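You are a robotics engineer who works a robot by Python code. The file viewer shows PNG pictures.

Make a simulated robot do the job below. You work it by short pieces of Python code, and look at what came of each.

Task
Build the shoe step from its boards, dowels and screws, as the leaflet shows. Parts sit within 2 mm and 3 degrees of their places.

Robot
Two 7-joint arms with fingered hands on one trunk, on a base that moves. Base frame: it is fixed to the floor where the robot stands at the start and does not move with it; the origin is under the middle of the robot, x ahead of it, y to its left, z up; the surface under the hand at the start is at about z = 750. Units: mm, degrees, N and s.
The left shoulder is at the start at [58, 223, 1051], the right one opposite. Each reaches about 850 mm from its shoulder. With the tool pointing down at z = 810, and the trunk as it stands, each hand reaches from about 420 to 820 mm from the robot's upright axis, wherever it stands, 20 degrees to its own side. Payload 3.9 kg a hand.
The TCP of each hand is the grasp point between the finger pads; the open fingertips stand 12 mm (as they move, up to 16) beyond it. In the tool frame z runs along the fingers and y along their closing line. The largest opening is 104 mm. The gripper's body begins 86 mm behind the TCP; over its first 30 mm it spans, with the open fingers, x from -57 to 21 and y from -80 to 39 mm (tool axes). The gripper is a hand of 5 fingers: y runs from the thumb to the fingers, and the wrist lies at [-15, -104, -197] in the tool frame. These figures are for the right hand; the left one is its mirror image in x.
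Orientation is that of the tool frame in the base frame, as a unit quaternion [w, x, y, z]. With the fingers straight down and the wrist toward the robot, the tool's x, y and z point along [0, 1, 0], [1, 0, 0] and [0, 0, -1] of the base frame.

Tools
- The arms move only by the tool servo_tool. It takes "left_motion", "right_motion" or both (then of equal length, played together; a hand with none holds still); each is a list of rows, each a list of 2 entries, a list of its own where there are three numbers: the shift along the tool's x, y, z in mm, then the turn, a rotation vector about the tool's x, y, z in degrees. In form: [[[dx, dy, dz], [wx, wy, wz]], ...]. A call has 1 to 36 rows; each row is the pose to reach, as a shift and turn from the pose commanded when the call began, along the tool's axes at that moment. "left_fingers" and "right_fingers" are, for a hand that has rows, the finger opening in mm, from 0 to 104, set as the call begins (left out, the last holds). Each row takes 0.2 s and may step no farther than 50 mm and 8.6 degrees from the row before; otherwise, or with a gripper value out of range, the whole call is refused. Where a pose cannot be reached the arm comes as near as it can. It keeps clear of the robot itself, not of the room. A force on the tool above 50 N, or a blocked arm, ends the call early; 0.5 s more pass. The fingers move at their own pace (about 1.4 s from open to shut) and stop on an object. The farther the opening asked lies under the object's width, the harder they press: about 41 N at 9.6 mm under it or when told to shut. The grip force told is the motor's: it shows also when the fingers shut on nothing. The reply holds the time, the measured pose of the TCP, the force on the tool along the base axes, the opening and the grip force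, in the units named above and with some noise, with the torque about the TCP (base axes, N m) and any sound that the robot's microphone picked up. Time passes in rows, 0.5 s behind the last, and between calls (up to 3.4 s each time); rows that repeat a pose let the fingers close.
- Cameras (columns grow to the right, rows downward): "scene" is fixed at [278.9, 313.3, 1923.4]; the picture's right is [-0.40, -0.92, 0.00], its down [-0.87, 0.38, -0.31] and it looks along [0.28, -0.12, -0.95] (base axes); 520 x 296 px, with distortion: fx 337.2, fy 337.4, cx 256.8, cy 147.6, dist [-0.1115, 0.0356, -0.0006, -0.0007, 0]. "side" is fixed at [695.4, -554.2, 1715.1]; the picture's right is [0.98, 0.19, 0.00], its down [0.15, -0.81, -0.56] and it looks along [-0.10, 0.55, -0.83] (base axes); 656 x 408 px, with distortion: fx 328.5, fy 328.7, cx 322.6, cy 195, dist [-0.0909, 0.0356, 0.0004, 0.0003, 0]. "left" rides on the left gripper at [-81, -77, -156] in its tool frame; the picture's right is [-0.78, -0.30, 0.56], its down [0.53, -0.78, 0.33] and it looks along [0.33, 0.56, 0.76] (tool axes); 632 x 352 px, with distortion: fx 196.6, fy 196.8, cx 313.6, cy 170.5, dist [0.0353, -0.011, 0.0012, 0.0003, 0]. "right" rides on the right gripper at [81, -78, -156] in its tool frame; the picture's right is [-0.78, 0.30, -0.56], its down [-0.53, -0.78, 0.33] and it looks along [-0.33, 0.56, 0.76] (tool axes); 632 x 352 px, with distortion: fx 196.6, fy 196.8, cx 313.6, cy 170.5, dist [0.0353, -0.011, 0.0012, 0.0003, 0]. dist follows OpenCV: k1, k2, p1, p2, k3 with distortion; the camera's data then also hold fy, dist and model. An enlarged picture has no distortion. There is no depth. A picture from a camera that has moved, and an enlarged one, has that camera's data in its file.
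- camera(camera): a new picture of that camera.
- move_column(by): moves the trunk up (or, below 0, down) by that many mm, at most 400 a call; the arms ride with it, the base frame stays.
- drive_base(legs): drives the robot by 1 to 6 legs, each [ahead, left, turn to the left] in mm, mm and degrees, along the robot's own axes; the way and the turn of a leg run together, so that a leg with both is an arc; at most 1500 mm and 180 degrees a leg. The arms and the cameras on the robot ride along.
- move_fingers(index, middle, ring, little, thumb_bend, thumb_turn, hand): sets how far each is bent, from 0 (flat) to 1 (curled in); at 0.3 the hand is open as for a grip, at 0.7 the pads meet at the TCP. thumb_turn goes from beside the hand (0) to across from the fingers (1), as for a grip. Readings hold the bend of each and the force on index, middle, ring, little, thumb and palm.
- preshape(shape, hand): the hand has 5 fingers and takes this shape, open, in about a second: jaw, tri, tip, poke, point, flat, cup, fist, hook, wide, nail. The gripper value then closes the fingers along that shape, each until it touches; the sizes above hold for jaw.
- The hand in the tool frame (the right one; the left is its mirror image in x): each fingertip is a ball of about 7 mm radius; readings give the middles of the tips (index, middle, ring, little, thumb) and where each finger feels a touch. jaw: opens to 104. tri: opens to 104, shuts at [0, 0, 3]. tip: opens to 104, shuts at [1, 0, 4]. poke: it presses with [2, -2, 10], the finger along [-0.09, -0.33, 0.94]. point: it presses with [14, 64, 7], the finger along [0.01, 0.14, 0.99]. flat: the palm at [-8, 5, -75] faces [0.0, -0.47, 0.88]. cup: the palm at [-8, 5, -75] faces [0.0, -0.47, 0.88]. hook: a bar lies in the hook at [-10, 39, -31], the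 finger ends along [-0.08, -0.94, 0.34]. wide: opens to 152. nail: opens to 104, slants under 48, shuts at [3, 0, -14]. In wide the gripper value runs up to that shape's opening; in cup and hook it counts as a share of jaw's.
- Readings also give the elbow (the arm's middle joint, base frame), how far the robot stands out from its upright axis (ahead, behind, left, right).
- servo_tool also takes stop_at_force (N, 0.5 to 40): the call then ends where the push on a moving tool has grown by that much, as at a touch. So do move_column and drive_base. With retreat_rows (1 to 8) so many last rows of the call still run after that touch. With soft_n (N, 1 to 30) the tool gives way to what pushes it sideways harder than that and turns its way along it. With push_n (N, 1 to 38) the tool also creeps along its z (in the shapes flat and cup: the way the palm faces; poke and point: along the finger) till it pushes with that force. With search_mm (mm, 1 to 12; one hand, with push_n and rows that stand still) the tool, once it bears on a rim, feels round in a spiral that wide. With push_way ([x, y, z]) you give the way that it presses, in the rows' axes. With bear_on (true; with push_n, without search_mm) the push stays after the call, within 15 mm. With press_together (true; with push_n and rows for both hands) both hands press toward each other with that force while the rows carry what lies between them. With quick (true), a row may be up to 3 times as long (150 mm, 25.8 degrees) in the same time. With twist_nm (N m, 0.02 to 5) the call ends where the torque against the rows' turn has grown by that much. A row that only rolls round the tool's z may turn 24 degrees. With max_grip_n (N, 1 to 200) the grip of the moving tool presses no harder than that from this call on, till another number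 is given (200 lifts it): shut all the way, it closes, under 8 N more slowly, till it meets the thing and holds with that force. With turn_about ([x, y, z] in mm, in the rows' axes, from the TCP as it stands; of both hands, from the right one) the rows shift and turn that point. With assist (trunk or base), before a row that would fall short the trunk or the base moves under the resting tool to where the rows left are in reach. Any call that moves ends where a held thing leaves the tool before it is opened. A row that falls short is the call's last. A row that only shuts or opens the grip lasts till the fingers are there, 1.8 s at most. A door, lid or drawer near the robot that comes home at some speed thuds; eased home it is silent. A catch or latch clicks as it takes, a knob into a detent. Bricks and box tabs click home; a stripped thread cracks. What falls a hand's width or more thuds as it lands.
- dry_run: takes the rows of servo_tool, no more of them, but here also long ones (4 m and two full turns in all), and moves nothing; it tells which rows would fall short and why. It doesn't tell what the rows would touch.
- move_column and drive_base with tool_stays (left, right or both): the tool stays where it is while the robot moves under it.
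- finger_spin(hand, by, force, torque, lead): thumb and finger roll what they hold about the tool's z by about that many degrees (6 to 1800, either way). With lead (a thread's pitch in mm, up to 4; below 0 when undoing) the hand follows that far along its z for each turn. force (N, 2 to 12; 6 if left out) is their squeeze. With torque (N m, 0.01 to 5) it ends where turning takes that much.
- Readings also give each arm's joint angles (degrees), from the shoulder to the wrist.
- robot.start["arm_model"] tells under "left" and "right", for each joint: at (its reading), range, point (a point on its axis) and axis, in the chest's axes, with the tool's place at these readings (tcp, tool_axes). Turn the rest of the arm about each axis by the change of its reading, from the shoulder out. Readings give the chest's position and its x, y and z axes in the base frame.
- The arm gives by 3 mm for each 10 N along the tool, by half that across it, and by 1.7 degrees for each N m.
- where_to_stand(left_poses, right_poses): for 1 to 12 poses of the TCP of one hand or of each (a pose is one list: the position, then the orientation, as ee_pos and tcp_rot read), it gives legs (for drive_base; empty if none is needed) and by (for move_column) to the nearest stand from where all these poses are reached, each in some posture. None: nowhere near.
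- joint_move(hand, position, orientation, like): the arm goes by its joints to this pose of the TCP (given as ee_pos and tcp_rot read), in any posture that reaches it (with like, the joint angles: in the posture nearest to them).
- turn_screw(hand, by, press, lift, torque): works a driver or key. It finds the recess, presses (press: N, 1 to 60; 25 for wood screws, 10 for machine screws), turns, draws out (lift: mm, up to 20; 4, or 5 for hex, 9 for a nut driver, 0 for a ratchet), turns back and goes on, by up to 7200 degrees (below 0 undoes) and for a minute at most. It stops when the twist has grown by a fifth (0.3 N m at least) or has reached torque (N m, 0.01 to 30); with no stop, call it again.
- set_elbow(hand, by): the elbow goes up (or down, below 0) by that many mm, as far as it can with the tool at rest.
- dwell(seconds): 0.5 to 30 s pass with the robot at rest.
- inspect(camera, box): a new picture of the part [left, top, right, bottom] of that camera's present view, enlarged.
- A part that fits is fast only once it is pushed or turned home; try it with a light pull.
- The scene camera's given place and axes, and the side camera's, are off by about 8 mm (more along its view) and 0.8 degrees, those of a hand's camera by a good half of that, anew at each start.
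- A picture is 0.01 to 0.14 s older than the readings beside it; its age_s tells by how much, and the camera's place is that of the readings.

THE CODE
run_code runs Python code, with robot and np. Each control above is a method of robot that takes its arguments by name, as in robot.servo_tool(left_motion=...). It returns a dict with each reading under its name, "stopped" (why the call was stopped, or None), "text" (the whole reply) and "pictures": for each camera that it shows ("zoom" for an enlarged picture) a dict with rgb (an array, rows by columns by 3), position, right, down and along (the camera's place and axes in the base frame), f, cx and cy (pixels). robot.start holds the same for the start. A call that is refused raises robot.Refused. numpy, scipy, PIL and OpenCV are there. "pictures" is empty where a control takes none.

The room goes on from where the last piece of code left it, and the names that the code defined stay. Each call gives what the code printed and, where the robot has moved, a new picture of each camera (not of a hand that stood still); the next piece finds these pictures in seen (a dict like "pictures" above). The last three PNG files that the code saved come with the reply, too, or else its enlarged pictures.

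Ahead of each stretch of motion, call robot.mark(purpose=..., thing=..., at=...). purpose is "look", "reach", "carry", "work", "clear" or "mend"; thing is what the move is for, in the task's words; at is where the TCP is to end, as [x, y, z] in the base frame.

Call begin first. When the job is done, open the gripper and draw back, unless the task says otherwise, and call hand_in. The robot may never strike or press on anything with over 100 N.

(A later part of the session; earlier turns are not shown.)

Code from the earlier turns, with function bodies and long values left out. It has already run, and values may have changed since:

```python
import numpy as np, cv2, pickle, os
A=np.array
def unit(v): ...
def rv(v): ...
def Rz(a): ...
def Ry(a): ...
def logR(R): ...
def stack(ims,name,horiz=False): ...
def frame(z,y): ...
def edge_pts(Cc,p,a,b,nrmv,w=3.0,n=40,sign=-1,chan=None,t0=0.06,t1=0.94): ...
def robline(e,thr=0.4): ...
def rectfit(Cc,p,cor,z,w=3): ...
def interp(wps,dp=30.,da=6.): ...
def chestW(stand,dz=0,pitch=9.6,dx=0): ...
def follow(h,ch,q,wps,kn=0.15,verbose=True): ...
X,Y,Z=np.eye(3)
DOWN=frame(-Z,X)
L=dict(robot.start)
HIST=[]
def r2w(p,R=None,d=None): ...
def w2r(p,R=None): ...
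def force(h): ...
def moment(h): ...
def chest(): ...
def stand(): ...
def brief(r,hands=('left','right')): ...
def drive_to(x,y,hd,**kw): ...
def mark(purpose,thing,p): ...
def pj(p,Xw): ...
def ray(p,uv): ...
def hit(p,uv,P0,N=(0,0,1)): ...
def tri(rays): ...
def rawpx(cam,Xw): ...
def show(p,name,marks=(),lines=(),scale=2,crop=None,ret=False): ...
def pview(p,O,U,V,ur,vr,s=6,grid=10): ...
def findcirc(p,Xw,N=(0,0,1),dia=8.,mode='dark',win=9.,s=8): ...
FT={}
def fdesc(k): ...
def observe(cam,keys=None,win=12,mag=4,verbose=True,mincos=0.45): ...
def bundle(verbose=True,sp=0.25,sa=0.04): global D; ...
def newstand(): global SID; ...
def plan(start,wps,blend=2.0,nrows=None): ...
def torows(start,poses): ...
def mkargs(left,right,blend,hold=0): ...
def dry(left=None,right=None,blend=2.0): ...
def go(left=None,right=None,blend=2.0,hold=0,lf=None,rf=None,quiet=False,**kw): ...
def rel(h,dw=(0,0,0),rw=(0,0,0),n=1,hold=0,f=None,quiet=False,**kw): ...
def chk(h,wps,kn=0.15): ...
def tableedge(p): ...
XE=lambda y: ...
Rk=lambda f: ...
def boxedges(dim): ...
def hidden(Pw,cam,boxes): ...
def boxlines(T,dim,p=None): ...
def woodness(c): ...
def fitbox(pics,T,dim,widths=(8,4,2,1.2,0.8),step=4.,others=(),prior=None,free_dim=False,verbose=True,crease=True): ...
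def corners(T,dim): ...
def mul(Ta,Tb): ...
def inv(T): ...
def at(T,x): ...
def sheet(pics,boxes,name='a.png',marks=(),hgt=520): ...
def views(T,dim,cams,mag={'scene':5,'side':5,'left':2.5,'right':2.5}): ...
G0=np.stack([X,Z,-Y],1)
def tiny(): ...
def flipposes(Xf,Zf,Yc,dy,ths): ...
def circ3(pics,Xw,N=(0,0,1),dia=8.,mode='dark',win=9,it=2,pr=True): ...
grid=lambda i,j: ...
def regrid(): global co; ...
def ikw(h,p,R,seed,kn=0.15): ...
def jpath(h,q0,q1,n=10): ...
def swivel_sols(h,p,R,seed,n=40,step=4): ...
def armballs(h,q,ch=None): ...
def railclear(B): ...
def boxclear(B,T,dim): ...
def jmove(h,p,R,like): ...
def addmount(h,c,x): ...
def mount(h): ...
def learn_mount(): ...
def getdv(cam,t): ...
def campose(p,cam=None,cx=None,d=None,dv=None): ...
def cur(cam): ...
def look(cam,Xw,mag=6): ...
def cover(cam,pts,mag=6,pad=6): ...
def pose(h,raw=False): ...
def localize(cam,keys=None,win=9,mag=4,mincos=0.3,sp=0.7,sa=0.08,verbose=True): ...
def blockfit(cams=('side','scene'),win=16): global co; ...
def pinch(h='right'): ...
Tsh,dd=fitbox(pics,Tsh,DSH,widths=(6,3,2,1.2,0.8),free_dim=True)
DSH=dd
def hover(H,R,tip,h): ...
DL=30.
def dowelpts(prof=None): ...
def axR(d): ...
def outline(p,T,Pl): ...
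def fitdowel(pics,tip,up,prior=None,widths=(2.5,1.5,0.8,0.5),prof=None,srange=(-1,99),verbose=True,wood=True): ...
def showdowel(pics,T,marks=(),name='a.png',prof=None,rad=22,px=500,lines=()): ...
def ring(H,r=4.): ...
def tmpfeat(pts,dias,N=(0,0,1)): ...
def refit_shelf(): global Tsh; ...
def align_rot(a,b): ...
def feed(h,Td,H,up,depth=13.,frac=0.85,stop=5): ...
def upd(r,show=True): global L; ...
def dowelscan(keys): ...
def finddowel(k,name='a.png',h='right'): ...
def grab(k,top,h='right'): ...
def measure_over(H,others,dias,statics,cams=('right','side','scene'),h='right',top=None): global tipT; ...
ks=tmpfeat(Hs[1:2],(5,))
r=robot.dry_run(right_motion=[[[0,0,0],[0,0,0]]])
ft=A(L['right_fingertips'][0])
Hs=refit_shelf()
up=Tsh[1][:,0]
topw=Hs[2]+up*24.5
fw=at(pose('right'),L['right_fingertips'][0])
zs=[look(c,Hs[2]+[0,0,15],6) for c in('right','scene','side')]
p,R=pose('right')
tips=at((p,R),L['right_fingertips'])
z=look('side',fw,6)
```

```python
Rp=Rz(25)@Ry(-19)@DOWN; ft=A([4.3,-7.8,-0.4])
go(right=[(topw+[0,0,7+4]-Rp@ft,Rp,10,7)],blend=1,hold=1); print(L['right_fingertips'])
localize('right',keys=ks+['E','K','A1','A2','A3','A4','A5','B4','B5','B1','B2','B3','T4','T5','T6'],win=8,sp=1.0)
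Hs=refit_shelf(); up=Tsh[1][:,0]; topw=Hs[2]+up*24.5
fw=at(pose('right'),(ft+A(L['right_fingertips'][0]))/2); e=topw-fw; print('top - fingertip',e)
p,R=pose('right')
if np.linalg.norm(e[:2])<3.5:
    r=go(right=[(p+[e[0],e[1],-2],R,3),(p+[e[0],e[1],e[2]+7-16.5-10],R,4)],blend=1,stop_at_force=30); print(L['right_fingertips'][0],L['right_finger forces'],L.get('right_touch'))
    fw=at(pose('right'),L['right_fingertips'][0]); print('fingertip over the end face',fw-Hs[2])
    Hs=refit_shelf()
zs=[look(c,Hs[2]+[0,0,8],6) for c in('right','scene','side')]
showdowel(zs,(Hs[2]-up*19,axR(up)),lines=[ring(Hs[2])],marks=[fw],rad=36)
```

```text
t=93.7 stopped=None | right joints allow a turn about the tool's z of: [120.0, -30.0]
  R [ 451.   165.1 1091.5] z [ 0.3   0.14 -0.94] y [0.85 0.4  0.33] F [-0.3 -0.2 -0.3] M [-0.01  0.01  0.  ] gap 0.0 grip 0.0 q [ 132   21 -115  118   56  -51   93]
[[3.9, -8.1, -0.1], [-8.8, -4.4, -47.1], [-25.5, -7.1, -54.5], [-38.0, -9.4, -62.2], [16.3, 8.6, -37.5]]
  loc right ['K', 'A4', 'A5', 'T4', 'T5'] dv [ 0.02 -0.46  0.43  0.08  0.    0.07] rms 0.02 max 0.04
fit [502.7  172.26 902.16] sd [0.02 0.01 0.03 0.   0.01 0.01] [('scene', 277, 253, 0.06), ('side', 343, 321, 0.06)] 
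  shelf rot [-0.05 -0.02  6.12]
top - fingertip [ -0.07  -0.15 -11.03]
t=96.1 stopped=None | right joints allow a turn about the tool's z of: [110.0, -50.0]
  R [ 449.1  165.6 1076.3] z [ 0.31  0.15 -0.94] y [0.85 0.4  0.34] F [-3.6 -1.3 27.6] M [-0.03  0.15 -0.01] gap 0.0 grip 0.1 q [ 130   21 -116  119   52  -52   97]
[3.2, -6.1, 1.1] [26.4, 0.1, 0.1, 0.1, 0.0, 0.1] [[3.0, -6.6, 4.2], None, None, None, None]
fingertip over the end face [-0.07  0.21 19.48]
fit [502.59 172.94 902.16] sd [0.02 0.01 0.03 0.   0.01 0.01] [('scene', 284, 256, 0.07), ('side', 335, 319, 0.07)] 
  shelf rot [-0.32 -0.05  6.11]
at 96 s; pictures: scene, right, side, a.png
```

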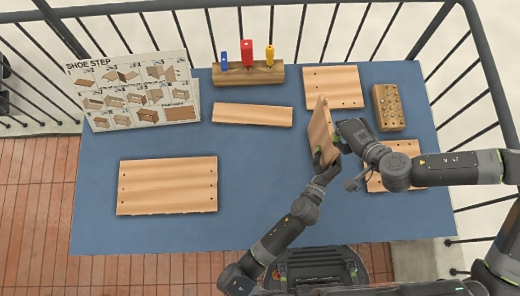

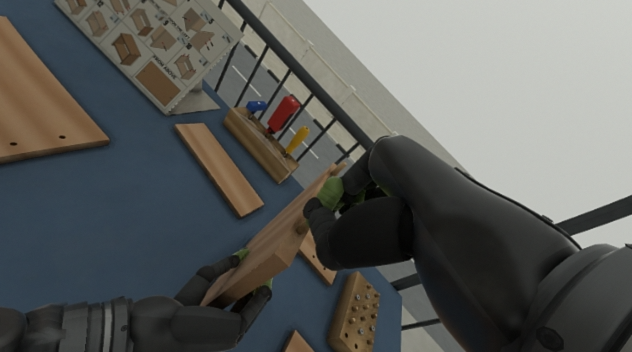

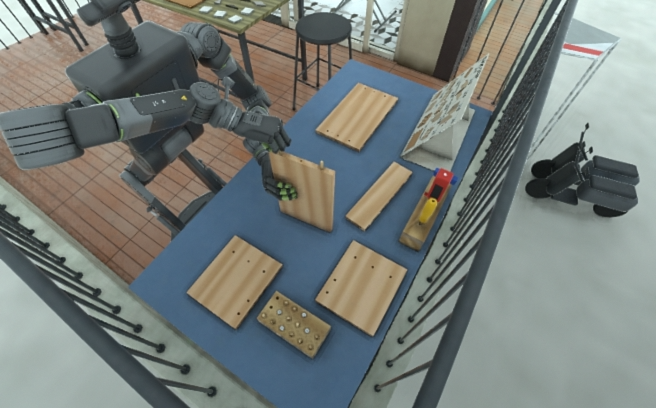

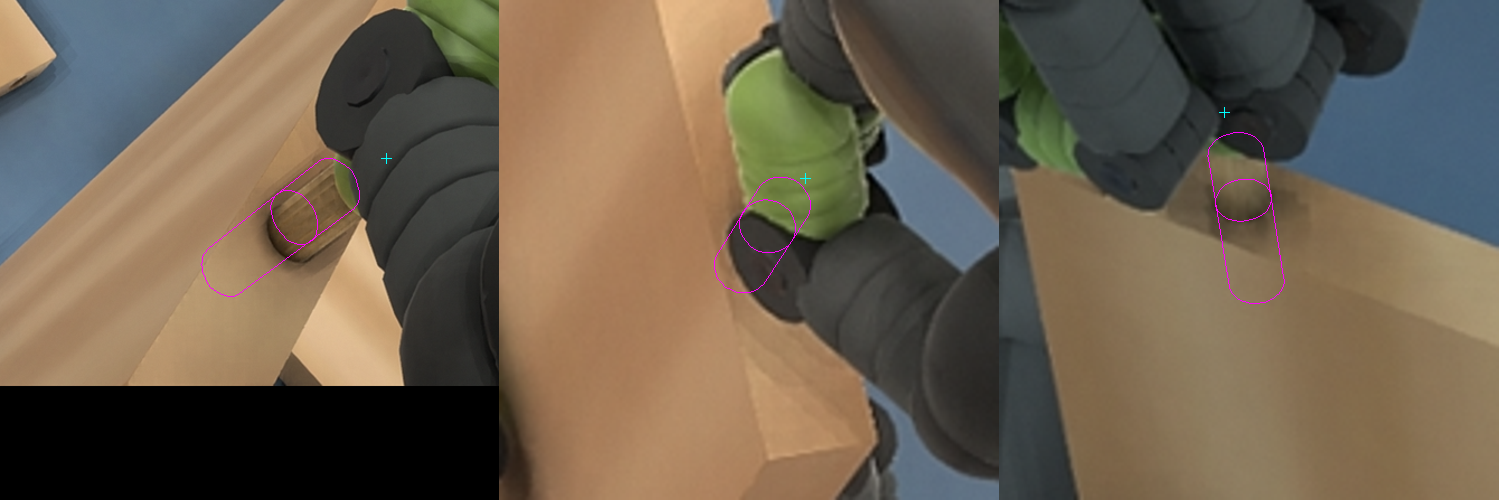

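```python
z0=at(pose('right',True),L['right_fingertips'][0])[2]
r=rel('right',n=1,hold=7,push_n=38); print(L['right_fingertips'][0],L['right_finger forces'],L.get('right_touch'))
fw=at(pose('right',True),L['right_fingertips'][0]); print('sank',z0-fw[2],'fingertip over face',fw-Hs[2])
Hs=refit_shelf()
zs=[look(c,Hs[2]+[0,0,8],6) for c in('right','scene','side')]
showdowel(zs,(Hs[2]-up*19,axR(up)),lines=[ring(Hs[2])],marks=[fw],rad=30)
```

```text
t=98.2 stopped=None | right joints allow a turn about the tool's z of: [110.0, -50.0]
  R [ 451.2  165.7 1071.7] z [ 0.32  0.16 -0.94] y [0.85 0.4  0.35] F [-1.8 -0.4 37.6] M [0.03 0.29 0.02] gap 0.0 grip 0.0 q [ 129   21 -116  119   50  -52   98]
[3.2, -6.1, 1.1] [37.9, 0.0, 0.1, 0.1, 0.0, 0.1] [[3.0, -8.6, 3.8], None, None, None, None]
sank 4.636677619988404 fingertip over face [ 2.27 -0.99 14.85]
fit [502.59 172.73 902.17] sd [0.02 0.01 0.03 0.   0.01 0.01] [('scene', 287, 260, 0.08), ('side', 324, 311, 0.07)] 
  shelf rot [-0.24 -0.04  6.08]
at 98 s; pictures: scene, right, side, a.png
```

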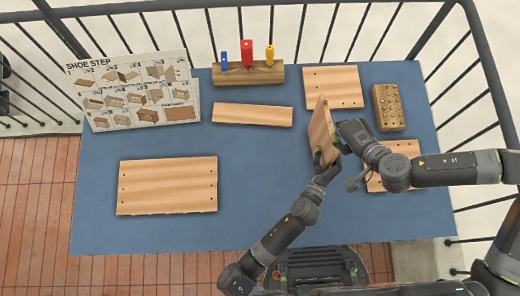

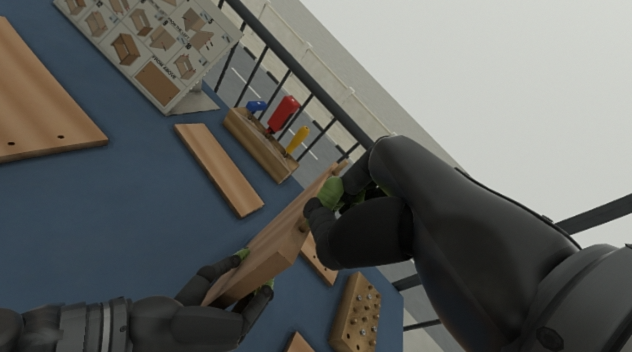

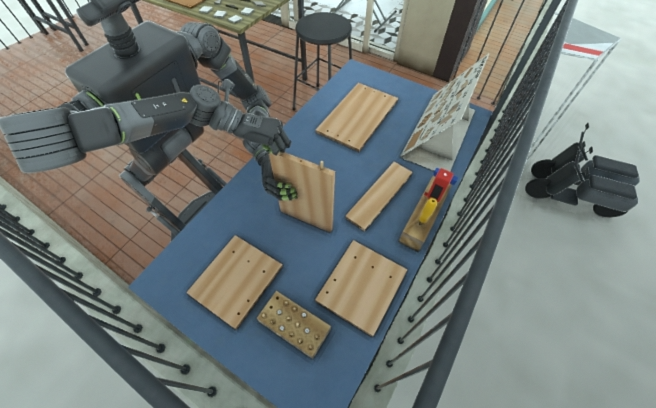

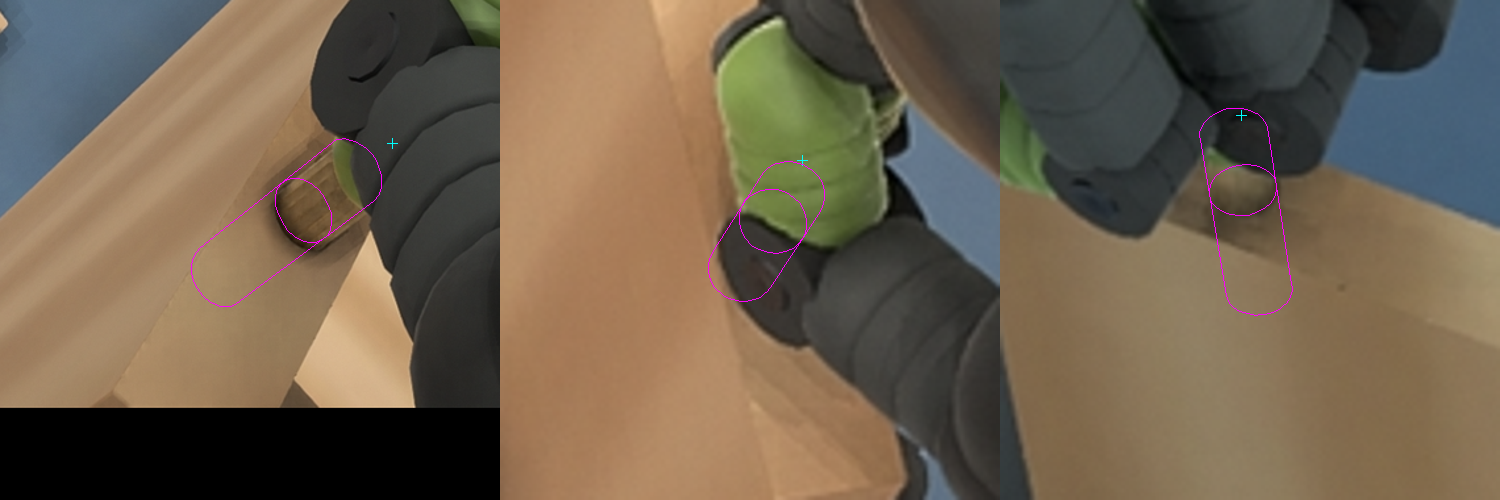

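```python
z0=pose('right',True)[0][2]
r=rel('right',(0,0,-4),n=2,hold=2); print(L['right_fingertips'][0],L['right_finger forces'],L.get('right_touch'))
print('sank',z0-pose('right',True)[0][2])
zs=[look(c,Hs[2]+[0,0,8],6) for c in('right','scene','side')]
showdowel(zs,(Hs[2]-up*19,axR(up)),lines=[ring(Hs[2])],marks=[fw],rad=30)
```

```text
t=99.6 stopped=None | right joints allow a turn about the tool's z of: [110.0, -50.0]
  R [ 449.5  166.6 1070.5] z [ 0.32  0.16 -0.93] y [0.85 0.4  0.36] F [-5.2 -0.9 40.8] M [0.02 0.25 0.01] gap 0.0 grip 0.1 q [ 129   21 -116  120   49  -52   98]
[2.1, -4.4, 1.3] [41.3, 0.0, 0.0, 0.1, 0.1, 0.0] [[2.9, -6.0, 4.0], None, None, None, None]
sank 1.1786935938439456
at 100 s; pictures: scene, side, a.png
```

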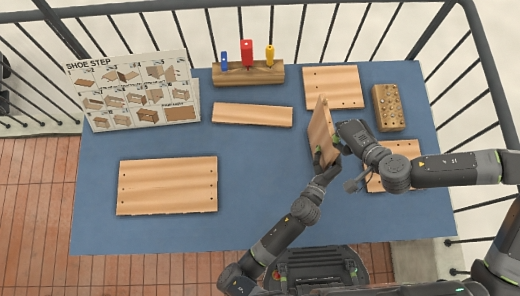

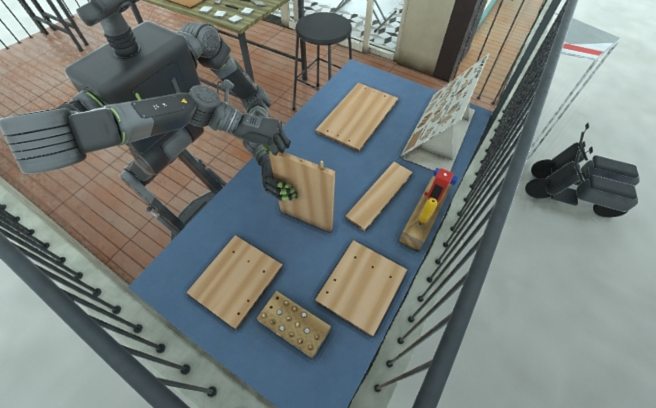

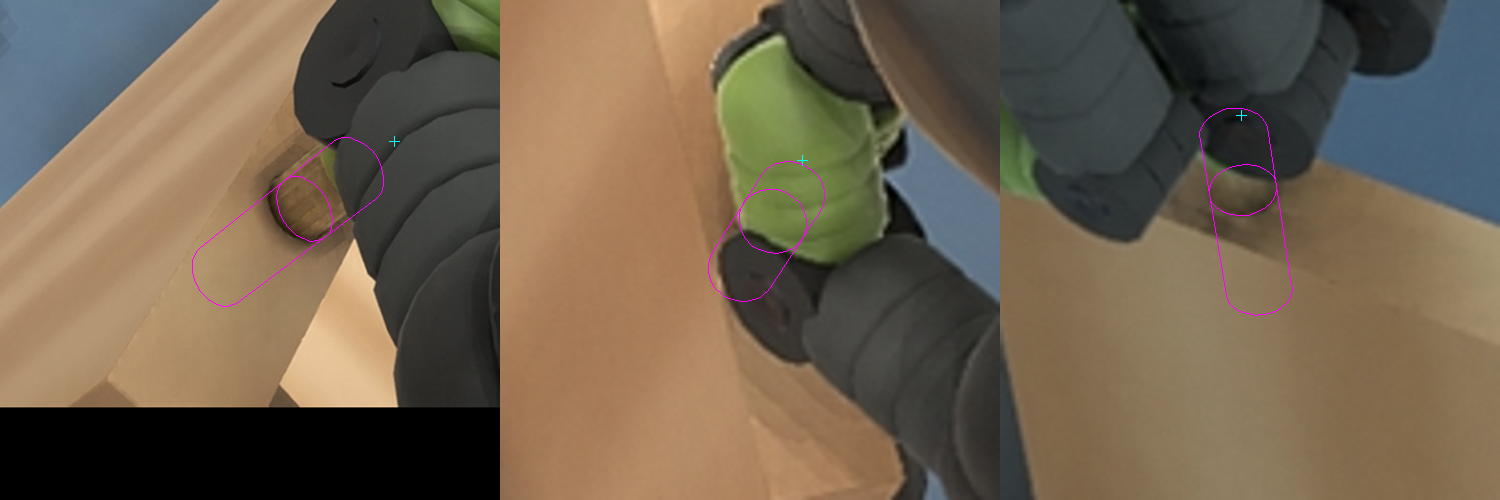

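```python
z0=pose('right',True)[0][2]
r=rel('right',(1.5,0.5,-4),n=2,hold=1); print(L['right_fingertips'][0],L['right_finger forces'],L.get('right_touch'))
print('sank',z0-pose('right',True)[0][2])
p,R=pose('right',True)
Rp=Rz(20)@Ry(-19)@DOWN
top1=Hs[0]+up*23.5
mark('work','dowel',top1)
# the commanded pose lies about 24 mm under the hand because of the push
pe=top1+[0,0,7+6]-Rp@ft+[0,0,24]
go(right=[(p+[0,0,45],R,15),(p+[15,0,58],R,30),(pe+[-15,0,3],Rp,30),(pe,Rp,10)],blend=1.5,hold=1)
Hs=refit_shelf(); up=Tsh[1][:,0]
ks=tmpfeat(Hs[1:2],(5,)); localize('right',keys=ks+['E','K','A1','A2','A3','A4','A5','B4','B5','B1','B2','B3','T4','T5','T6'],win=8,sp=1.0)
def stick(H,up,guess,cams=('scene','side','right'),name='a.png'):
    zs=[look(c,H+up*guess/2,6) for c in cams]
    T=fitdowel(zs,H-up*(DL-guess),up,srange=(DL-guess+2.5,99),widths=(2.5,1.5,0.8,0.5),prior=lambda t:np.concatenate([np.cross(H-t[0],t[1][:,2])/0.2,np.cross(up,t[1][:,2])/0.02]))
    s=(at(T,[0,0,DL])-H)@up; print('  sticks out %.2f'%s); showdowel(zs,T,lines=[ring(H)],name=name); return s
stick(Hs[2],up,10)
fw=at(pose('right'),ft); print('top - fingertip',Hs[0]+up*23.5-fw)
```

```text
t=100.7 stopped=None | right joints allow a turn about the tool's z of: [110.0, -50.0]
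  R [ 449.3  167.4 1068.7] z [ 0.32  0.16 -0.93] y [0.85 0.4  0.36] F [-4.9 -1.2 44.2] M [0.02 0.35 0.02] gap 0.0 grip 0.0 q [ 128   21 -116  119   48  -52   98]
[3.3, -6.5, 1.4] [45.2, 0.0, 0.0, 0.0, 0.0, 0.1] [[2.9, -7.3, 4.2], None, None, None, None]
sank 1.872643907262045
t=103.5 stopped=None | right joints allow a turn about the tool's z of: [100.0, -110.0]
  R [ 572.3  176.4 1089.7] z [ 0.28  0.09 -0.95] y [0.9  0.33 0.3 ] F [-6.  -0.   2.3] M [0.01 0.06 0.06] gap 0.0 grip 0.0 q [ 123   13 -115   89   66  -46   75]
fit [504.67 173.04 903.08] sd [0.02 0.01 0.03 0.   0.01 0.01] [('scene', 269, 241, 0.08), ('side', 333, 315, 0.06)] 
  shelf rot [-0.17  0.56  5.79]
  loc right ['x9', 'K', 'A4', 'A5'] dv [ 0.19 -0.3   1.83  0.01 -0.02  0.12] rms 0.01 max 0.02
dowel tip [ 443.34  166.78 1032.59] up [0.12 0.02 0.99] sd [1.25 1.07 0.15 2.3  2.7 ] [('scene', 31, 23), ('side', 29, 22)]
  sticks out 7.10
top - fingertip [ 0.65  1.72 -9.31]
at 103 s; pictures: scene, right, side, a.png
```

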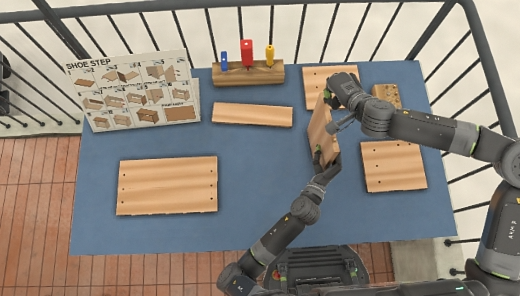

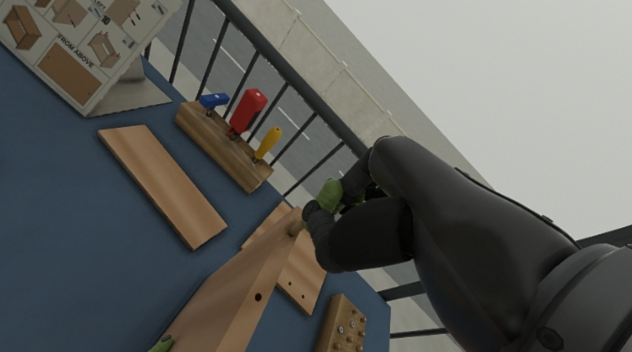

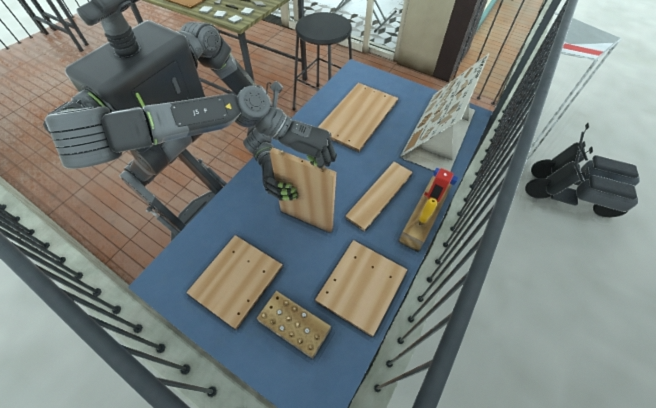

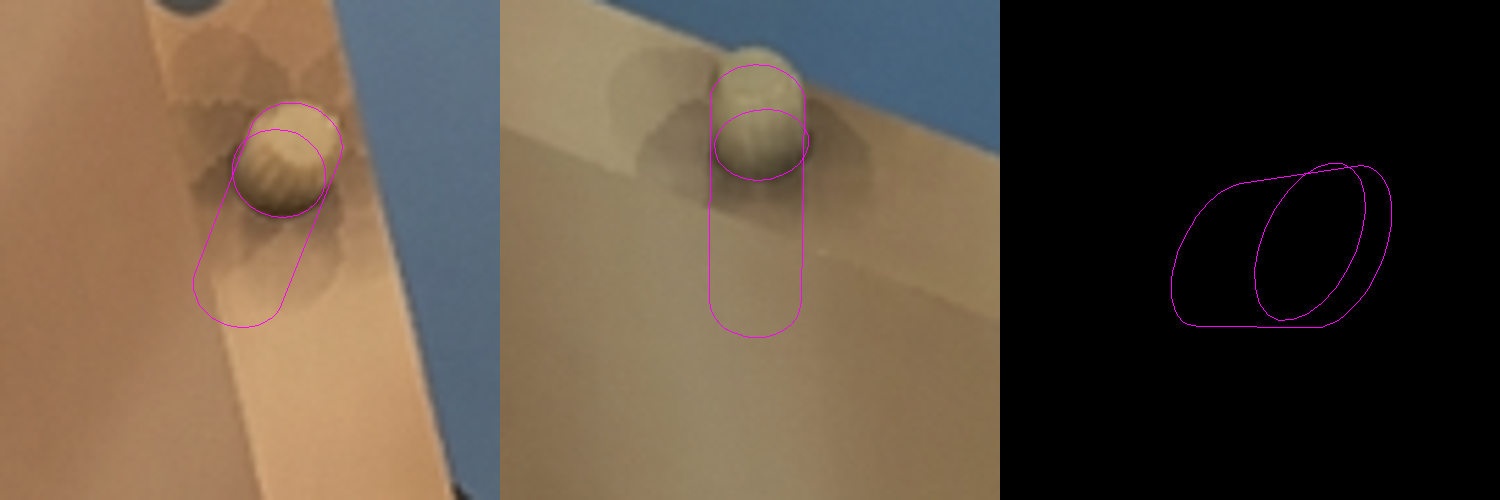

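```python
print(L['right_fingertips'][0],L.get('right_touch'))
r=rel('right',(-2,0,7),n=2,hold=1)
Hs=refit_shelf(); up=Tsh[1][:,0]
ks=tmpfeat(Hs[1:2],(5,)); localize('right',keys=ks+['E','K','A1','A2','A3','A4','A5','B4','B5','B1','B2','B3','T4','T5','T6'],win=8,sp=1.0)
def stick(H,up,guess,cams=('scene','side'),name='a.png',rng=4.,show_=True):
    # slide a dowel of known axis along that axis and score the outline of its top
    zs=[look(c,H+up*guess/2,6) for c in cams]; Pl=dowelpts(); ss=np.arange(guess-rng,guess+rng,0.1); tot=np.zeros(len(ss)); each=[]
    for z in zs:
        z['pose']=campose(z); f=cv2.GaussianBlur(z['rgb'].astype(np.float32),(0,0),0.8); gx=cv2.Sobel(f,cv2.CV_32F,1,0)/8; gy=cv2.Sobel(f,cv2.CV_32F,0,1)/8; sc=[]
        for s in ss:
            T=(H-up*(DL-s),axR(up)); idx,uv=outline(z,T,Pl); idx=idx[Pl[idx,2]>DL-2]; u=uv[idx].astype(np.float32); d=unit(pj(z,H+up)-pj(z,H)); c=pj(z,H+up*(s-1)); N=u-c; N/=np.linalg.norm(N,axis=1)[:,None]; m=N@d>0.4
            g=cv2.remap(gx,u[None,m,0],u[None,m,1],cv2.INTER_LINEAR)[0]*N[m,:1]+cv2.remap(gy,u[None,m,0],u[None,m,1],cv2.INTER_LINEAR)[0]*N[m,1:]
            sc.append(np.sqrt(np.linalg.norm(g,axis=1)).mean())
        sc=A(sc); each.append(round(float(ss[sc.argmax()]),1)); tot+=sc
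    s=ss[tot.argmax()]; print('  sticks out %.1f'%s,each)
    if show_: showdowel(zs,(H-up*(DL-s),axR(up)),lines=[ring(H)],name=name,px=400)
    return s
stick(Hs[2],up,10,name='a.png'); s1=stick(Hs[0],up,25,cams=('side','right'),name='b.png')
fw=at(pose('right'),ft); print('top - fingertip',Hs[0]+up*s1-fw)
```

```text
[3.7, -12.0, -2.1] [[5.1, -9.3, 5.7], None, None, None, None]
t=105.1 stopped=None | right joints allow a turn about the tool's z of: [100.0, -110.0]
  R [ 573.1  175.4 1093.5] z [ 0.29  0.09 -0.95] y [0.9  0.32 0.3 ] F [-0.6  0.3  1. ] M [-0.01  0.01 -0.02] gap 0.0 grip 0.1 q [ 124   13 -115   89   67  -46   75]
fit [504.16 172.73 902.27] sd [0.02 0.01 0.03 0.   0.01 0.01] [('scene', 275, 250, 0.07), ('side', 335, 319, 0.07)] 
  shelf rot [-0.35 -0.04  6.18]
  loc right ['x10', 'K', 'A4', 'A5'] dv [ 0.4  -0.34  0.84  0.04 -0.06  0.  ] rms 0.01 max 0.02
  sticks out 8.7 [7.8, 9.0]
  sticks out 26.8 [28.9, 26.8]
top - fingertip [ -1.94   3.18 -10.67]
at 105 s; pictures: scene, right, side, a.png, b.png
```

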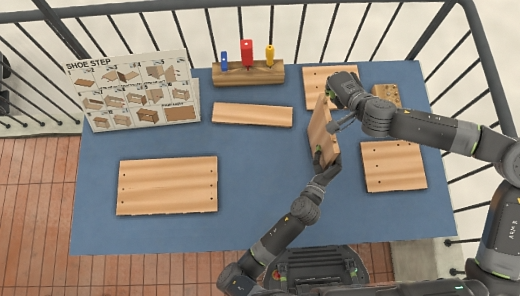

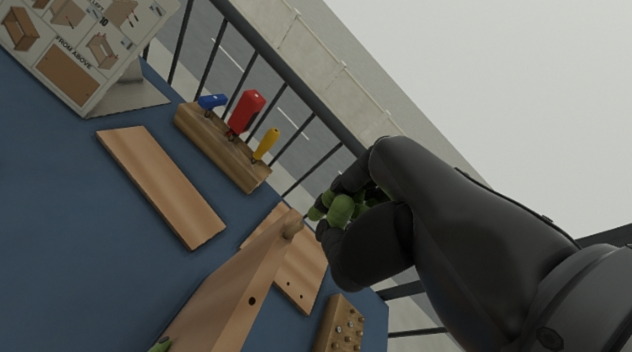

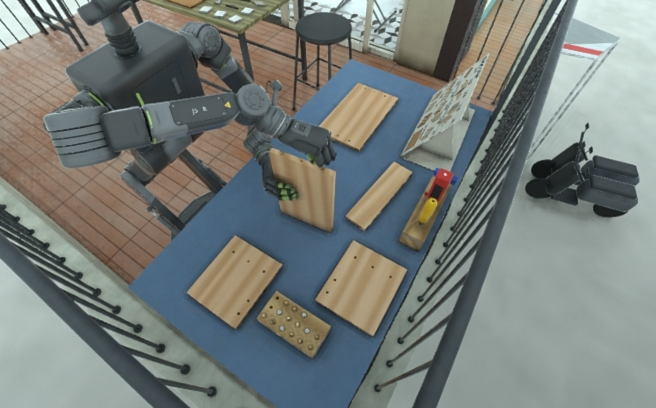

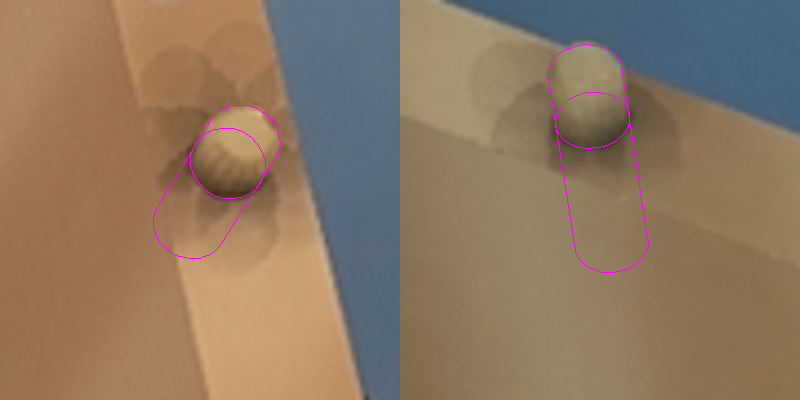

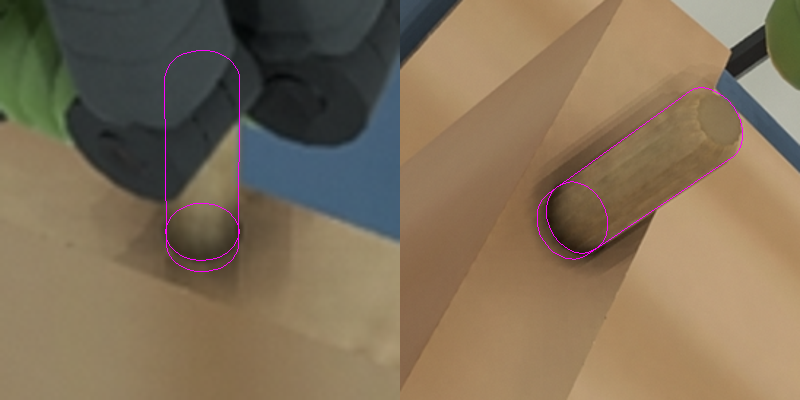

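```python
print(L['right_fingertips'],L['right_bend'],L['right_shape'],L['right_finger_gap'])
p,R=pose('right'); tips=at((p,R),L['right_fingertips'])
show(look('right',tips[0],4),'a.png',marks=list(tips)+[at((p,R),[2,-2,10])],scale=1.8)
```

```text
[[2.3, 0.7, 3.2], [-8.8, -4.4, -47.1], [-25.5, -7.1, -54.5], [-38.0, -9.4, -62.2], [5.6, -3.7, -41.1]] [0.71, 0.93, 0.95, 0.96, 1.0, 1.0] poke 0.0
at 105 s; pictures: a.png
```

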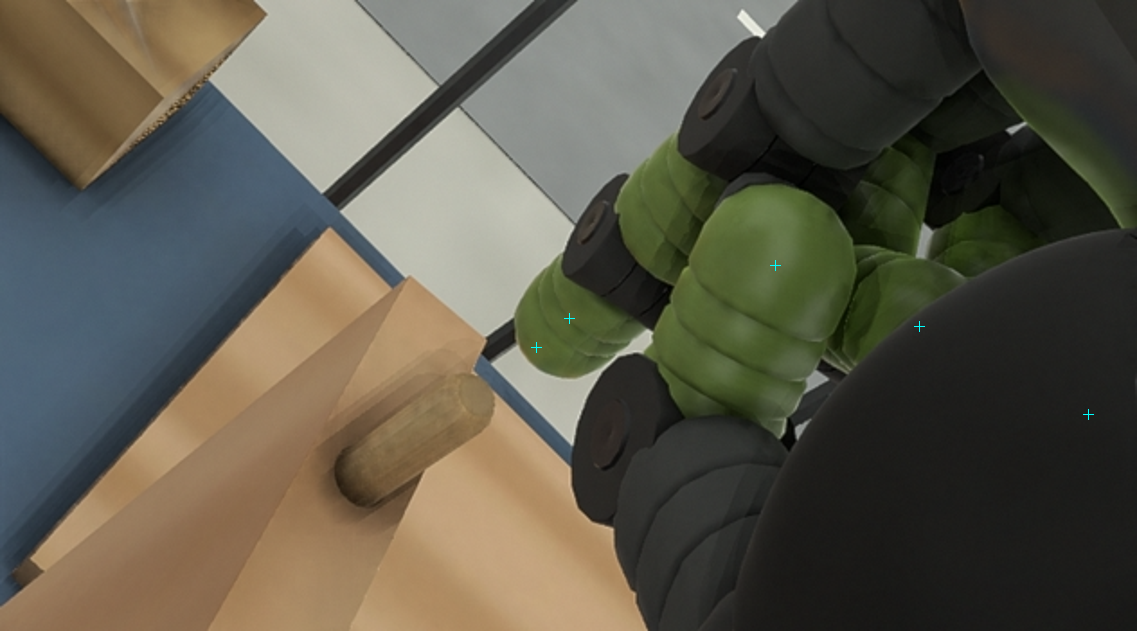

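```python
FTIP=A([2.4,0.5,3.3])
def press_dowel(H,up,s,h='right',extra=3.0,fmax=38):
    p,R=pose(h); ft=(FTIP*[1 if h=='right' else -1,1,1]+A(L[h+'_fingertips'][0]))/2; e=H+up*(s+9)-at((p,R),ft); print('  offset',e.round(1))
    if np.linalg.norm(e[:2])>0.9: go(**{h:[(p+e,R,8)]},blend=1,hold=1,quiet=True)
    p,R=pose(h); way=[float(v) for v in R.T@(-up)]
    rel(h,n=1,hold=11,push_n=fmax,push_way=way,quiet=True); print('  F',force(h).round(1),'tip over face',(at(pose(h,True),L[h+'_fingertips'][0])-H).round(1))
    if extra: rel(h,-up*extra,n=1,hold=1,quiet=True); print('  F',force(h).round(1),'tip over face',(at(pose(h,True),L[h+'_fingertips'][0])-H).round(1))
press_dowel(Hs[0],up,s1)
stick(Hs[0],up,10,cams=('side','right'),name='a.png')
```

```text
offset [-11.2   2.   -0.7]
  F [ 0.   0.2 35.2] tip over face [-1.1  1.4 15.6]
  F [ 2.   0.8 38.9] tip over face [-1.9 -0.3 13.7]
  sticks out 13.9 [10.0, 13.9]
at 110 s; pictures: scene, right, side, a.png
```

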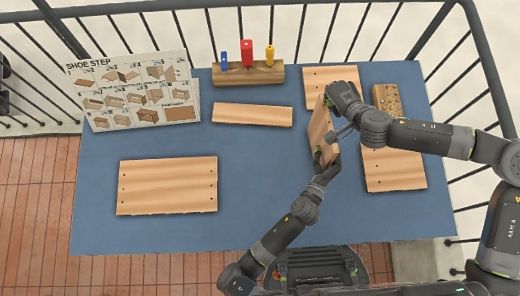

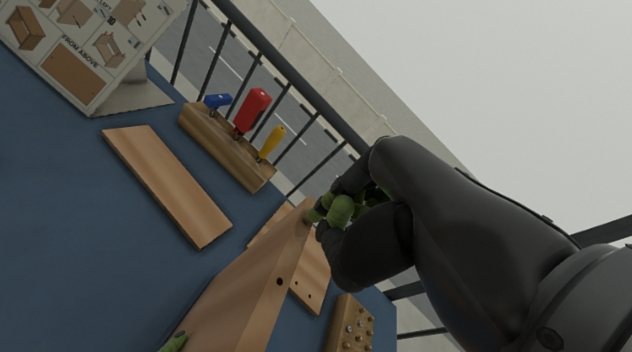

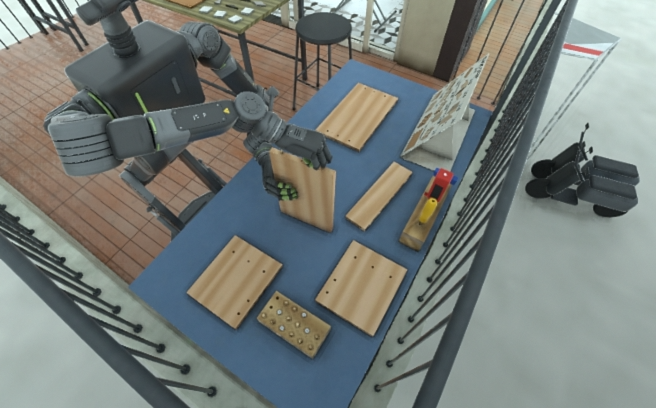

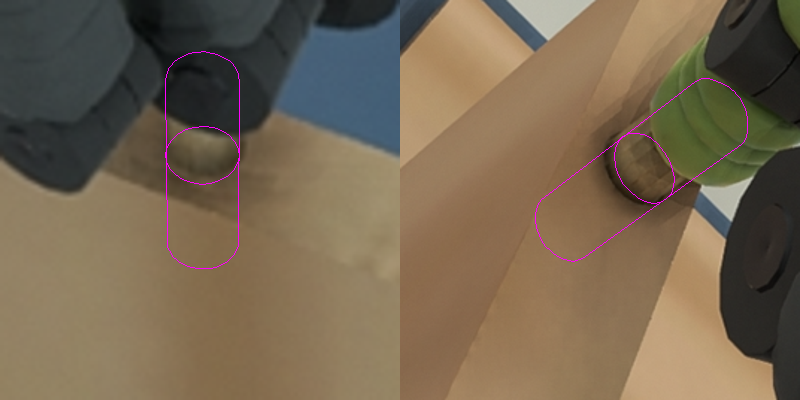

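```python
rel('right',-up*2.5,n=1,hold=1)
p,R=pose('right',True)
park=A([520,-110,1120]); mark('clear','dowel',park)
go(right=[(p+[0,0,45],R,18),(p+[0,-30,70],R),(park+[0,0,22],Rz(20)@Ry(-25)@DOWN)],blend=1.5)
Hs=refit_shelf(); up=Tsh[1][:,0]
stick(Hs[0],up,10,name='a.png'); stick(Hs[2],up,9,show_=False)
Ms2=cover('side',[A([-350,130,300]),A([200,130,760]),A([100,130,1100]),A([200,-100,760])],mag=3)
pview(Ms2,(0,128,0),X,Z,(-400,300),(300,1100),1.2,50).save('b.png')
```

```text
t=110.6 stopped=None | right joints allow a turn about the tool's z of: [120.0, -30.0]
  R [ 560.7  179.2 1070.1] z [ 0.31  0.11 -0.94] y [0.89 0.32 0.33] F [-0.2  1.2 39.8] M [ 0.11 -0.   -0.01] gap 0.0 grip 0.1 q [ 121   14 -115   94   58  -48   83]
t=114.0 stopped=None | right joints allow a turn about the tool's z of: [150.0, -10.0]
  R [ 523.1 -110.1 1120.2] z [ 0.37  0.13 -0.92] y [0.86 0.32 0.39] F [0.5 0.1 0. ] M [0.01 0.05 0.03] gap 0.0 grip 0.1 q [ 136   63 -123  113   73  -37   43]
fit [503.85 172.1  902.2 ] sd [0.02 0.01 0.02 0.   0.01 0.01] [('scene', 290, 275, 0.06), ('side', 343, 329, 0.06)] 
  shelf rot [-0.13 -0.03  6.2 ]
  sticks out 10.6 [10.3, 10.8]
  sticks out 8.7 [7.7, 9.1]
at 114 s; pictures: scene, right, side, a.png, b.png
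```

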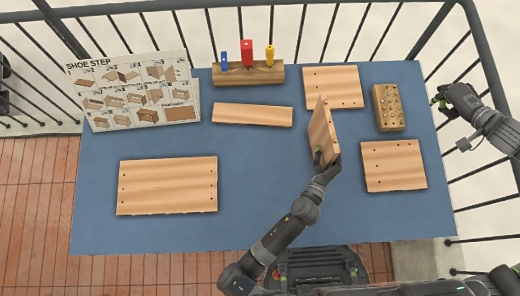

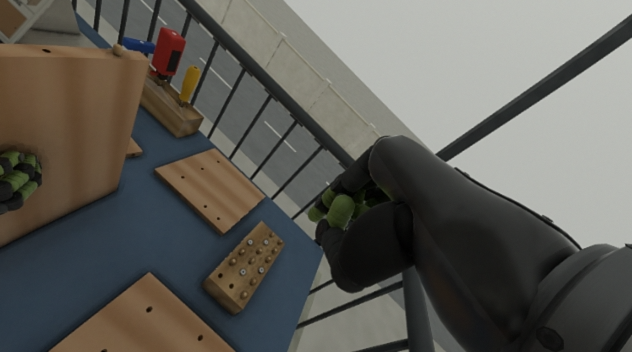

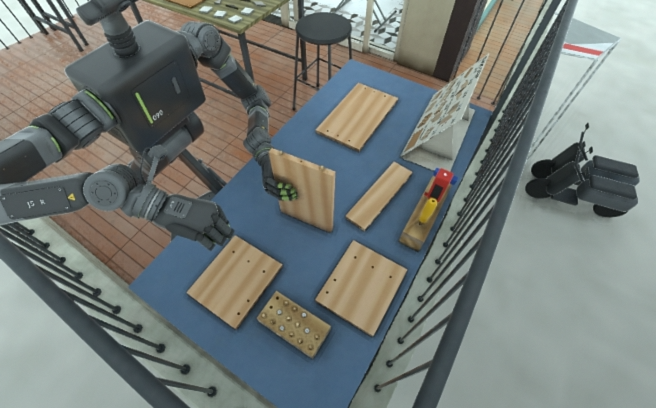

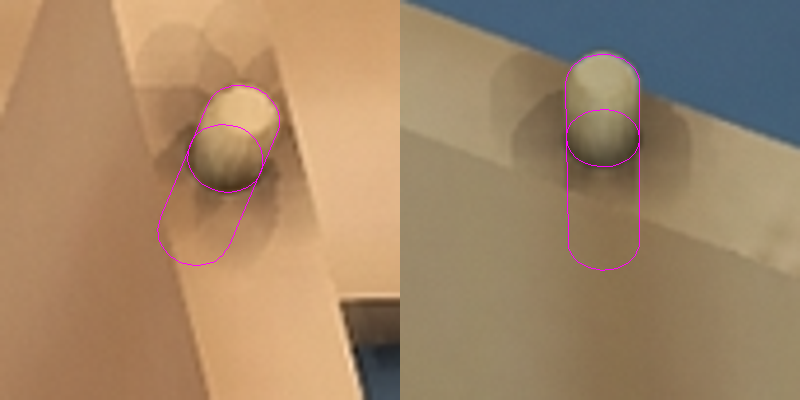

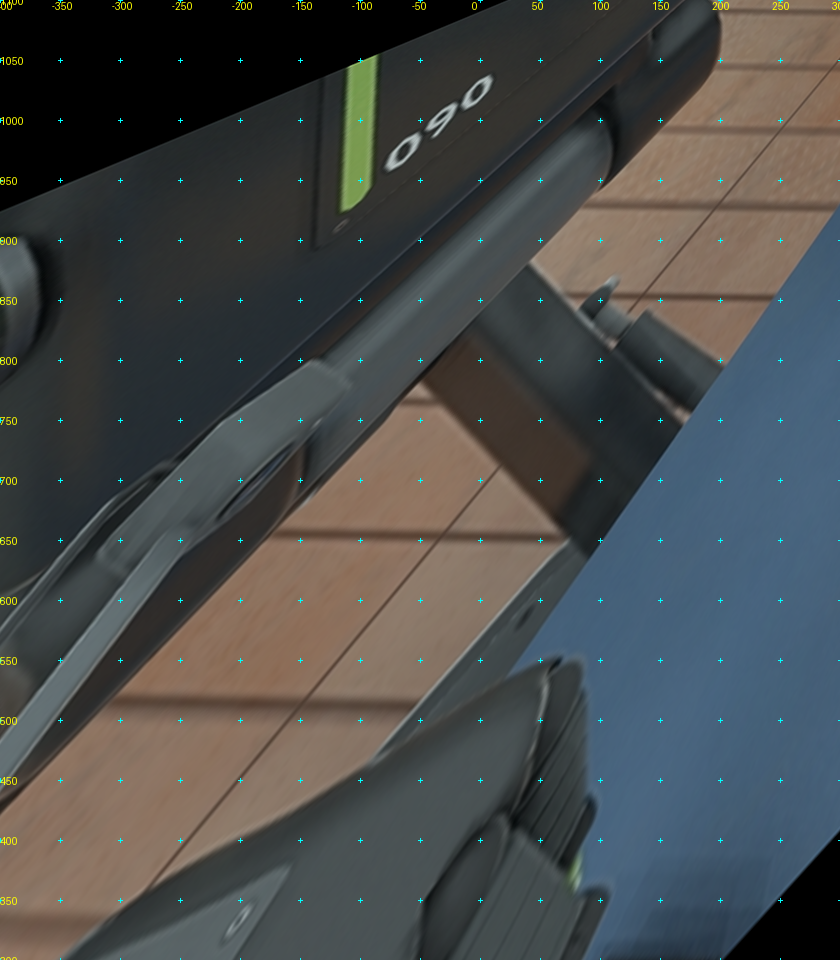

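```python
G=mul(inv(pose('left')),Tsh); print(G[0],logR(G[1]@G0.T))
HA=[FT[k].copy() for k in('A1','A2','A3')]; print(HA)
ua=unit(HA[0]-HA[2]); ua[2]=0
Rdn=np.stack([-Z,ua,np.cross(-Z,ua)],1)
p,R=pose('left')
def flipw(c0,c1,Rfrom,Rto,G,sense,n=6,lift=0):
    wv=logR(Rto@Rfrom.T)
    if wv@sense<0: wv=wv*(1-360/np.linalg.norm(wv))
    return [mul((A(c0)+(A(c1)-A(c0))*f+[0,0,lift*np.sin(np.pi*f)],rv(wv*f)@Rfrom),inv(G)) for f in np.linspace(0,1,n+1)[1:]]
w1=[(p+[0,0,45],R,20)]+flipw(Tsh[0]+[10,0,70],A([580,150,975]),Tsh[1],Rdn,G,-X,lift=15)
print([(x[1][:,1].round(2)) for x in w1]); print([round(corners(mul(x,G),DSH+[20,0,0])[:,2].min()) for x in plan(pose('left'),w1)])
chk('left',w1); r=dry(left=w1)
_,lg=follow('left',chest(),L['left_joint angles'],[pose('left')]+[(x[0],x[1]) for x in w1],verbose=False)
Tf=mul((HA[1]+[0,0,DSH[0]/2],Rdn),inv(G))
for bx in (60,90):
    c=chest(); c=(c[0]+[bx+18,0,0],c[1]); follow('left',c,lg[-1],[(w1[-1][0]+[bx+18,0,0],w1[-1][1]),(Tf[0]+[0,0,25],Tf[1]),Tf])
```

```text
[ 2.9  -2.35 26.55] [ 0.19  1.36 -7.02]
[array([830.23, 134.24, 766.41]), array([770.21, 134.38, 766.4 ]), array([710.16, 134.49, 766.4 ])]
[array([ 0.1 , -0.99, -0.12]), array([ 0.1 , -0.91,  0.39]), array([ 0.08, -0.6 ,  0.8 ]), array([ 0.06, -0.12,  0.99]), array([0.03, 0.39, 0.92]), array([0.01, 0.8 , 0.6 ]), array([-0.  ,  0.99,  0.12])]
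[746, 760, 778, 790, 800, 812, 826, 840, 853, 868, 884, 902, 921, 941, 962, 968, 947, 927, 908, 890, 874, 858, 845, 834, 825, 819, 815, 813, 813]
   0 err 0.0 marg 27 [ 13.  24. -43. 117. -18. -29. -53.] elbow [ 77. 470. 863.] wrist [271. 248. 932.]
   1 err 0.0 marg 21 [ 19.  26. -44. 123. -12. -38. -54.] elbow [104. 479. 875.] wrist [271. 248. 977.]
   2 err 0.0 marg 22 [ 11.  14. -32. 118. -16. -17. -39.] elbow [ 72. 419. 846.] wrist [292. 247. 962.]
   3 err 0.0 marg 19 [  4.  -4. -20. 109. -15.   5. -30.] elbow [ 32. 319. 834.] wrist [304. 222. 925.]
   4 err 0.0 marg 8 [  4. -15. -18.  99.  12.  22. -39.] elbow [ 31. 259. 845.] wrist [318. 179. 901.]
   5 err 0.1 marg 8 [ 12.  -9. -31.  90.  56.  48. -51.] elbow [ 78. 285. 846.] wrist [331. 127. 896.]
   6 err 0.1 marg 15 [ 23.  -8. -44.  84.  81.  73. -39.] elbow [133. 292. 862.] wrist [344.  81. 912.]
   7 err 0.0 marg 11 [ 28. -12. -45.  80.  97.  84. -21.] elbow [157. 268. 879.] wrist [357.  50. 945.]
rows 29 every row is in reach
left fingertips at the last pose, as now bent (base frame): [[582.0, -44.0, 986.0], [582.0, -42.0, 967.0], [579.0, -42.0, 952.0], [570.0, -35.0, 936.0], [572.0, -65.0, 976.0]]
   0 err 0.0 marg 12 [ 29. -11. -46.  80.  98.  85. -20.] elbow [240. 273. 881.] wrist [435.  50. 945.]
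   1 err 0.1 marg 4 [ 50. -19. -45.  37. 105.  79.   2.] elbow [319. 228. 964.] wrist [547.  35. 913.]
   2 err 0.1 marg 3 [ 53. -20. -52.  28. 111.  80.  10.] elbow [325. 222. 975.] wrist [547.  35. 888.]
   0 err 0.0 marg 12 [ 29. -11. -46.  80.  98.  85. -20.] elbow [270. 273. 881.] wrist [465.  50. 945.]
   1 err 0.0 marg 7 [ 43. -16. -45.  50. 103.  82.  -4.] elbow [328. 243. 933.] wrist [547.  35. 913.]
   2 err 0.1 marg 6 [ 44. -17. -47.  44. 103.  82.   1.] elbow [328. 239. 936.] wrist [547.  35. 888.]
at 114 s; pictures: scene, side
```

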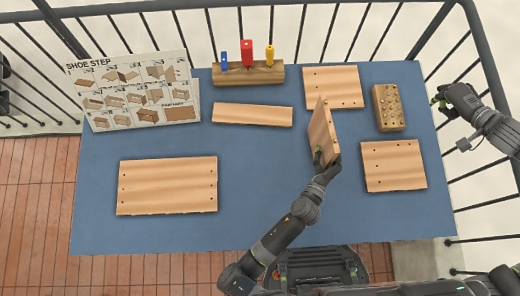

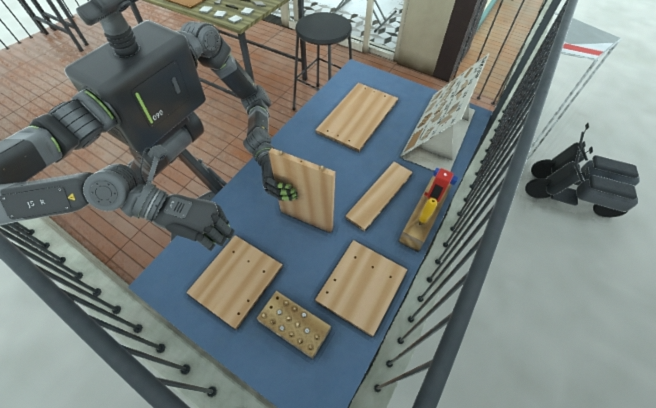

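```python
mark('carry','shelf board',Tf[0])
go(left=w1); print(L['left_fingertips'],L['left_finger forces'],L.get('left_touch'))
drive_to(82,118,0); newstand()
for c in('right','left'): observe(c,win=14,mag=4,mincos=0.3,verbose=False)
bundle(sp=0.7,sa=0.08)
T0=mul(pose('left'),G); pics=views(T0,DSH,['scene','side','left'])
Tsh=fitbox(pics,T0,DSH,widths=(24,16,12,8,5,3,2,1.2,0.8))
sheet(pics,[(Tsh,DSH)])
G=mul(inv(pose('left')),Tsh); print(G[0],logR(G[1]@G0.T)); print(corners(Tsh,DSH)[:,2],logR(Tsh[1]@Rdn.T))
```

```text
t=122.7 stopped=None | left joints allow a turn about the tool's z of: [360.0, -20.0]
  L [552.8 152.9 977.8] z [1.   0.   0.02] y [-0.01  0.99  0.12] F [ 0.4 -0.8 -6.4] M [0.   0.16 0.02] gap 8.2 grip 40.8 q [  42   -2  -64   81  -63 -101  164]
[[-6.1, 12.5, 3.0], [11.4, 10.0, 3.5], [26.9, 7.7, -1.8], [42.1, 9.5, -12.0], [0.3, -12.9, 2.0]] [20.0, 12.0, 5.3, 0.1, 37.0, 0.1] [[-5.6, 9.8, 3.8], [9.2, 6.1, 2.7], [26.3, 4.4, -1.1], None, [1.0, -8.2, 3.3]]
t=124.3 stopped=None | 
  L [653.4 146.4 977.7] z [1.   0.   0.02] y [-0.01  0.99  0.12] F [-0.1  1.  -6.5] M [-0.01  0.15  0.01] gap 8.3 grip 40.9 q [  42   -2  -64   81  -63 -101  164]
  R [ 623.8 -117.5 1118.7] z [ 0.37  0.13 -0.92] y [0.86 0.32 0.39] F [ 0.2 -0.5 -0.5] M [-0.01  0.04 -0.03] gap 0.0 grip 0.1 q [ 136   63 -123  113   72  -37   43]
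stand [ 83.94 122.18  -0.2 ]
cost 93.3 ZB 766.32 +-0.59 D [-2.56 -2.52 -0.22]
  scene [ -1.12  -3.28 -18.99   0.36  -0.2    0.8 ] +- [0.96 0.89 0.97 0.02 0.03 0.07]
  side [-3.11  1.73  8.72  0.22 -0.22  0.05] +- [1.07 0.67 0.89 0.01 0.05 0.06]
  left [-0.04 -0.22 -0.53 -0.08 -0.19 -0.38] +- [0.46 0.49 0.78 0.05 0.04 0.05]
  right [-3.94 -4.37 10.22  0.05 -0.14  0.78] +- [0.6  0.58 0.73 0.03 0.03 0.04]
   right 2 91.8 10 rms 0.02 max 0.04 [-0.12  0.23 -0.2  -0.07 -0.    0.03]
   right 2 93.7 5 rms 0.02 max 0.03 [ 0.03 -0.34  0.03  0.04 -0.02  0.02]
   right 2 103.5 4 rms 0.01 max 0.02 [-0.26  0.04  1.32 -0.01  0.01  0.06]
   right 2 105.1 4 rms 0.01 max 0.01 [-0.17  0.    0.31  0.02 -0.02 -0.05]
   right 3 124.3 5 rms 0.02 max 0.05 [ 0.23 -0.   -0.35 -0.01  0.    0.  ]
   left 3 124.3 5 rms 0.02 max 0.04 [-0.19  0.18  0.35 -0.01 -0.04 -0.01]
fit [677.53 146.12 973.38] sd [0.01 0.01 0.02 0.   0.01 0.01] [('scene', 301, 258, 0.09), ('side', 280, 228, 0.08), ('left', 230, 224, 0.06)] 
[ 4.3  -1.5  24.35] [ 2.12  4.9  -8.23]
[1130.45 1130.8  1118.44 1118.79  827.97  828.32  815.96  816.31] [-1.21  3.69 -1.61]
at 124 s; pictures: scene, right, left, side, a.png
```

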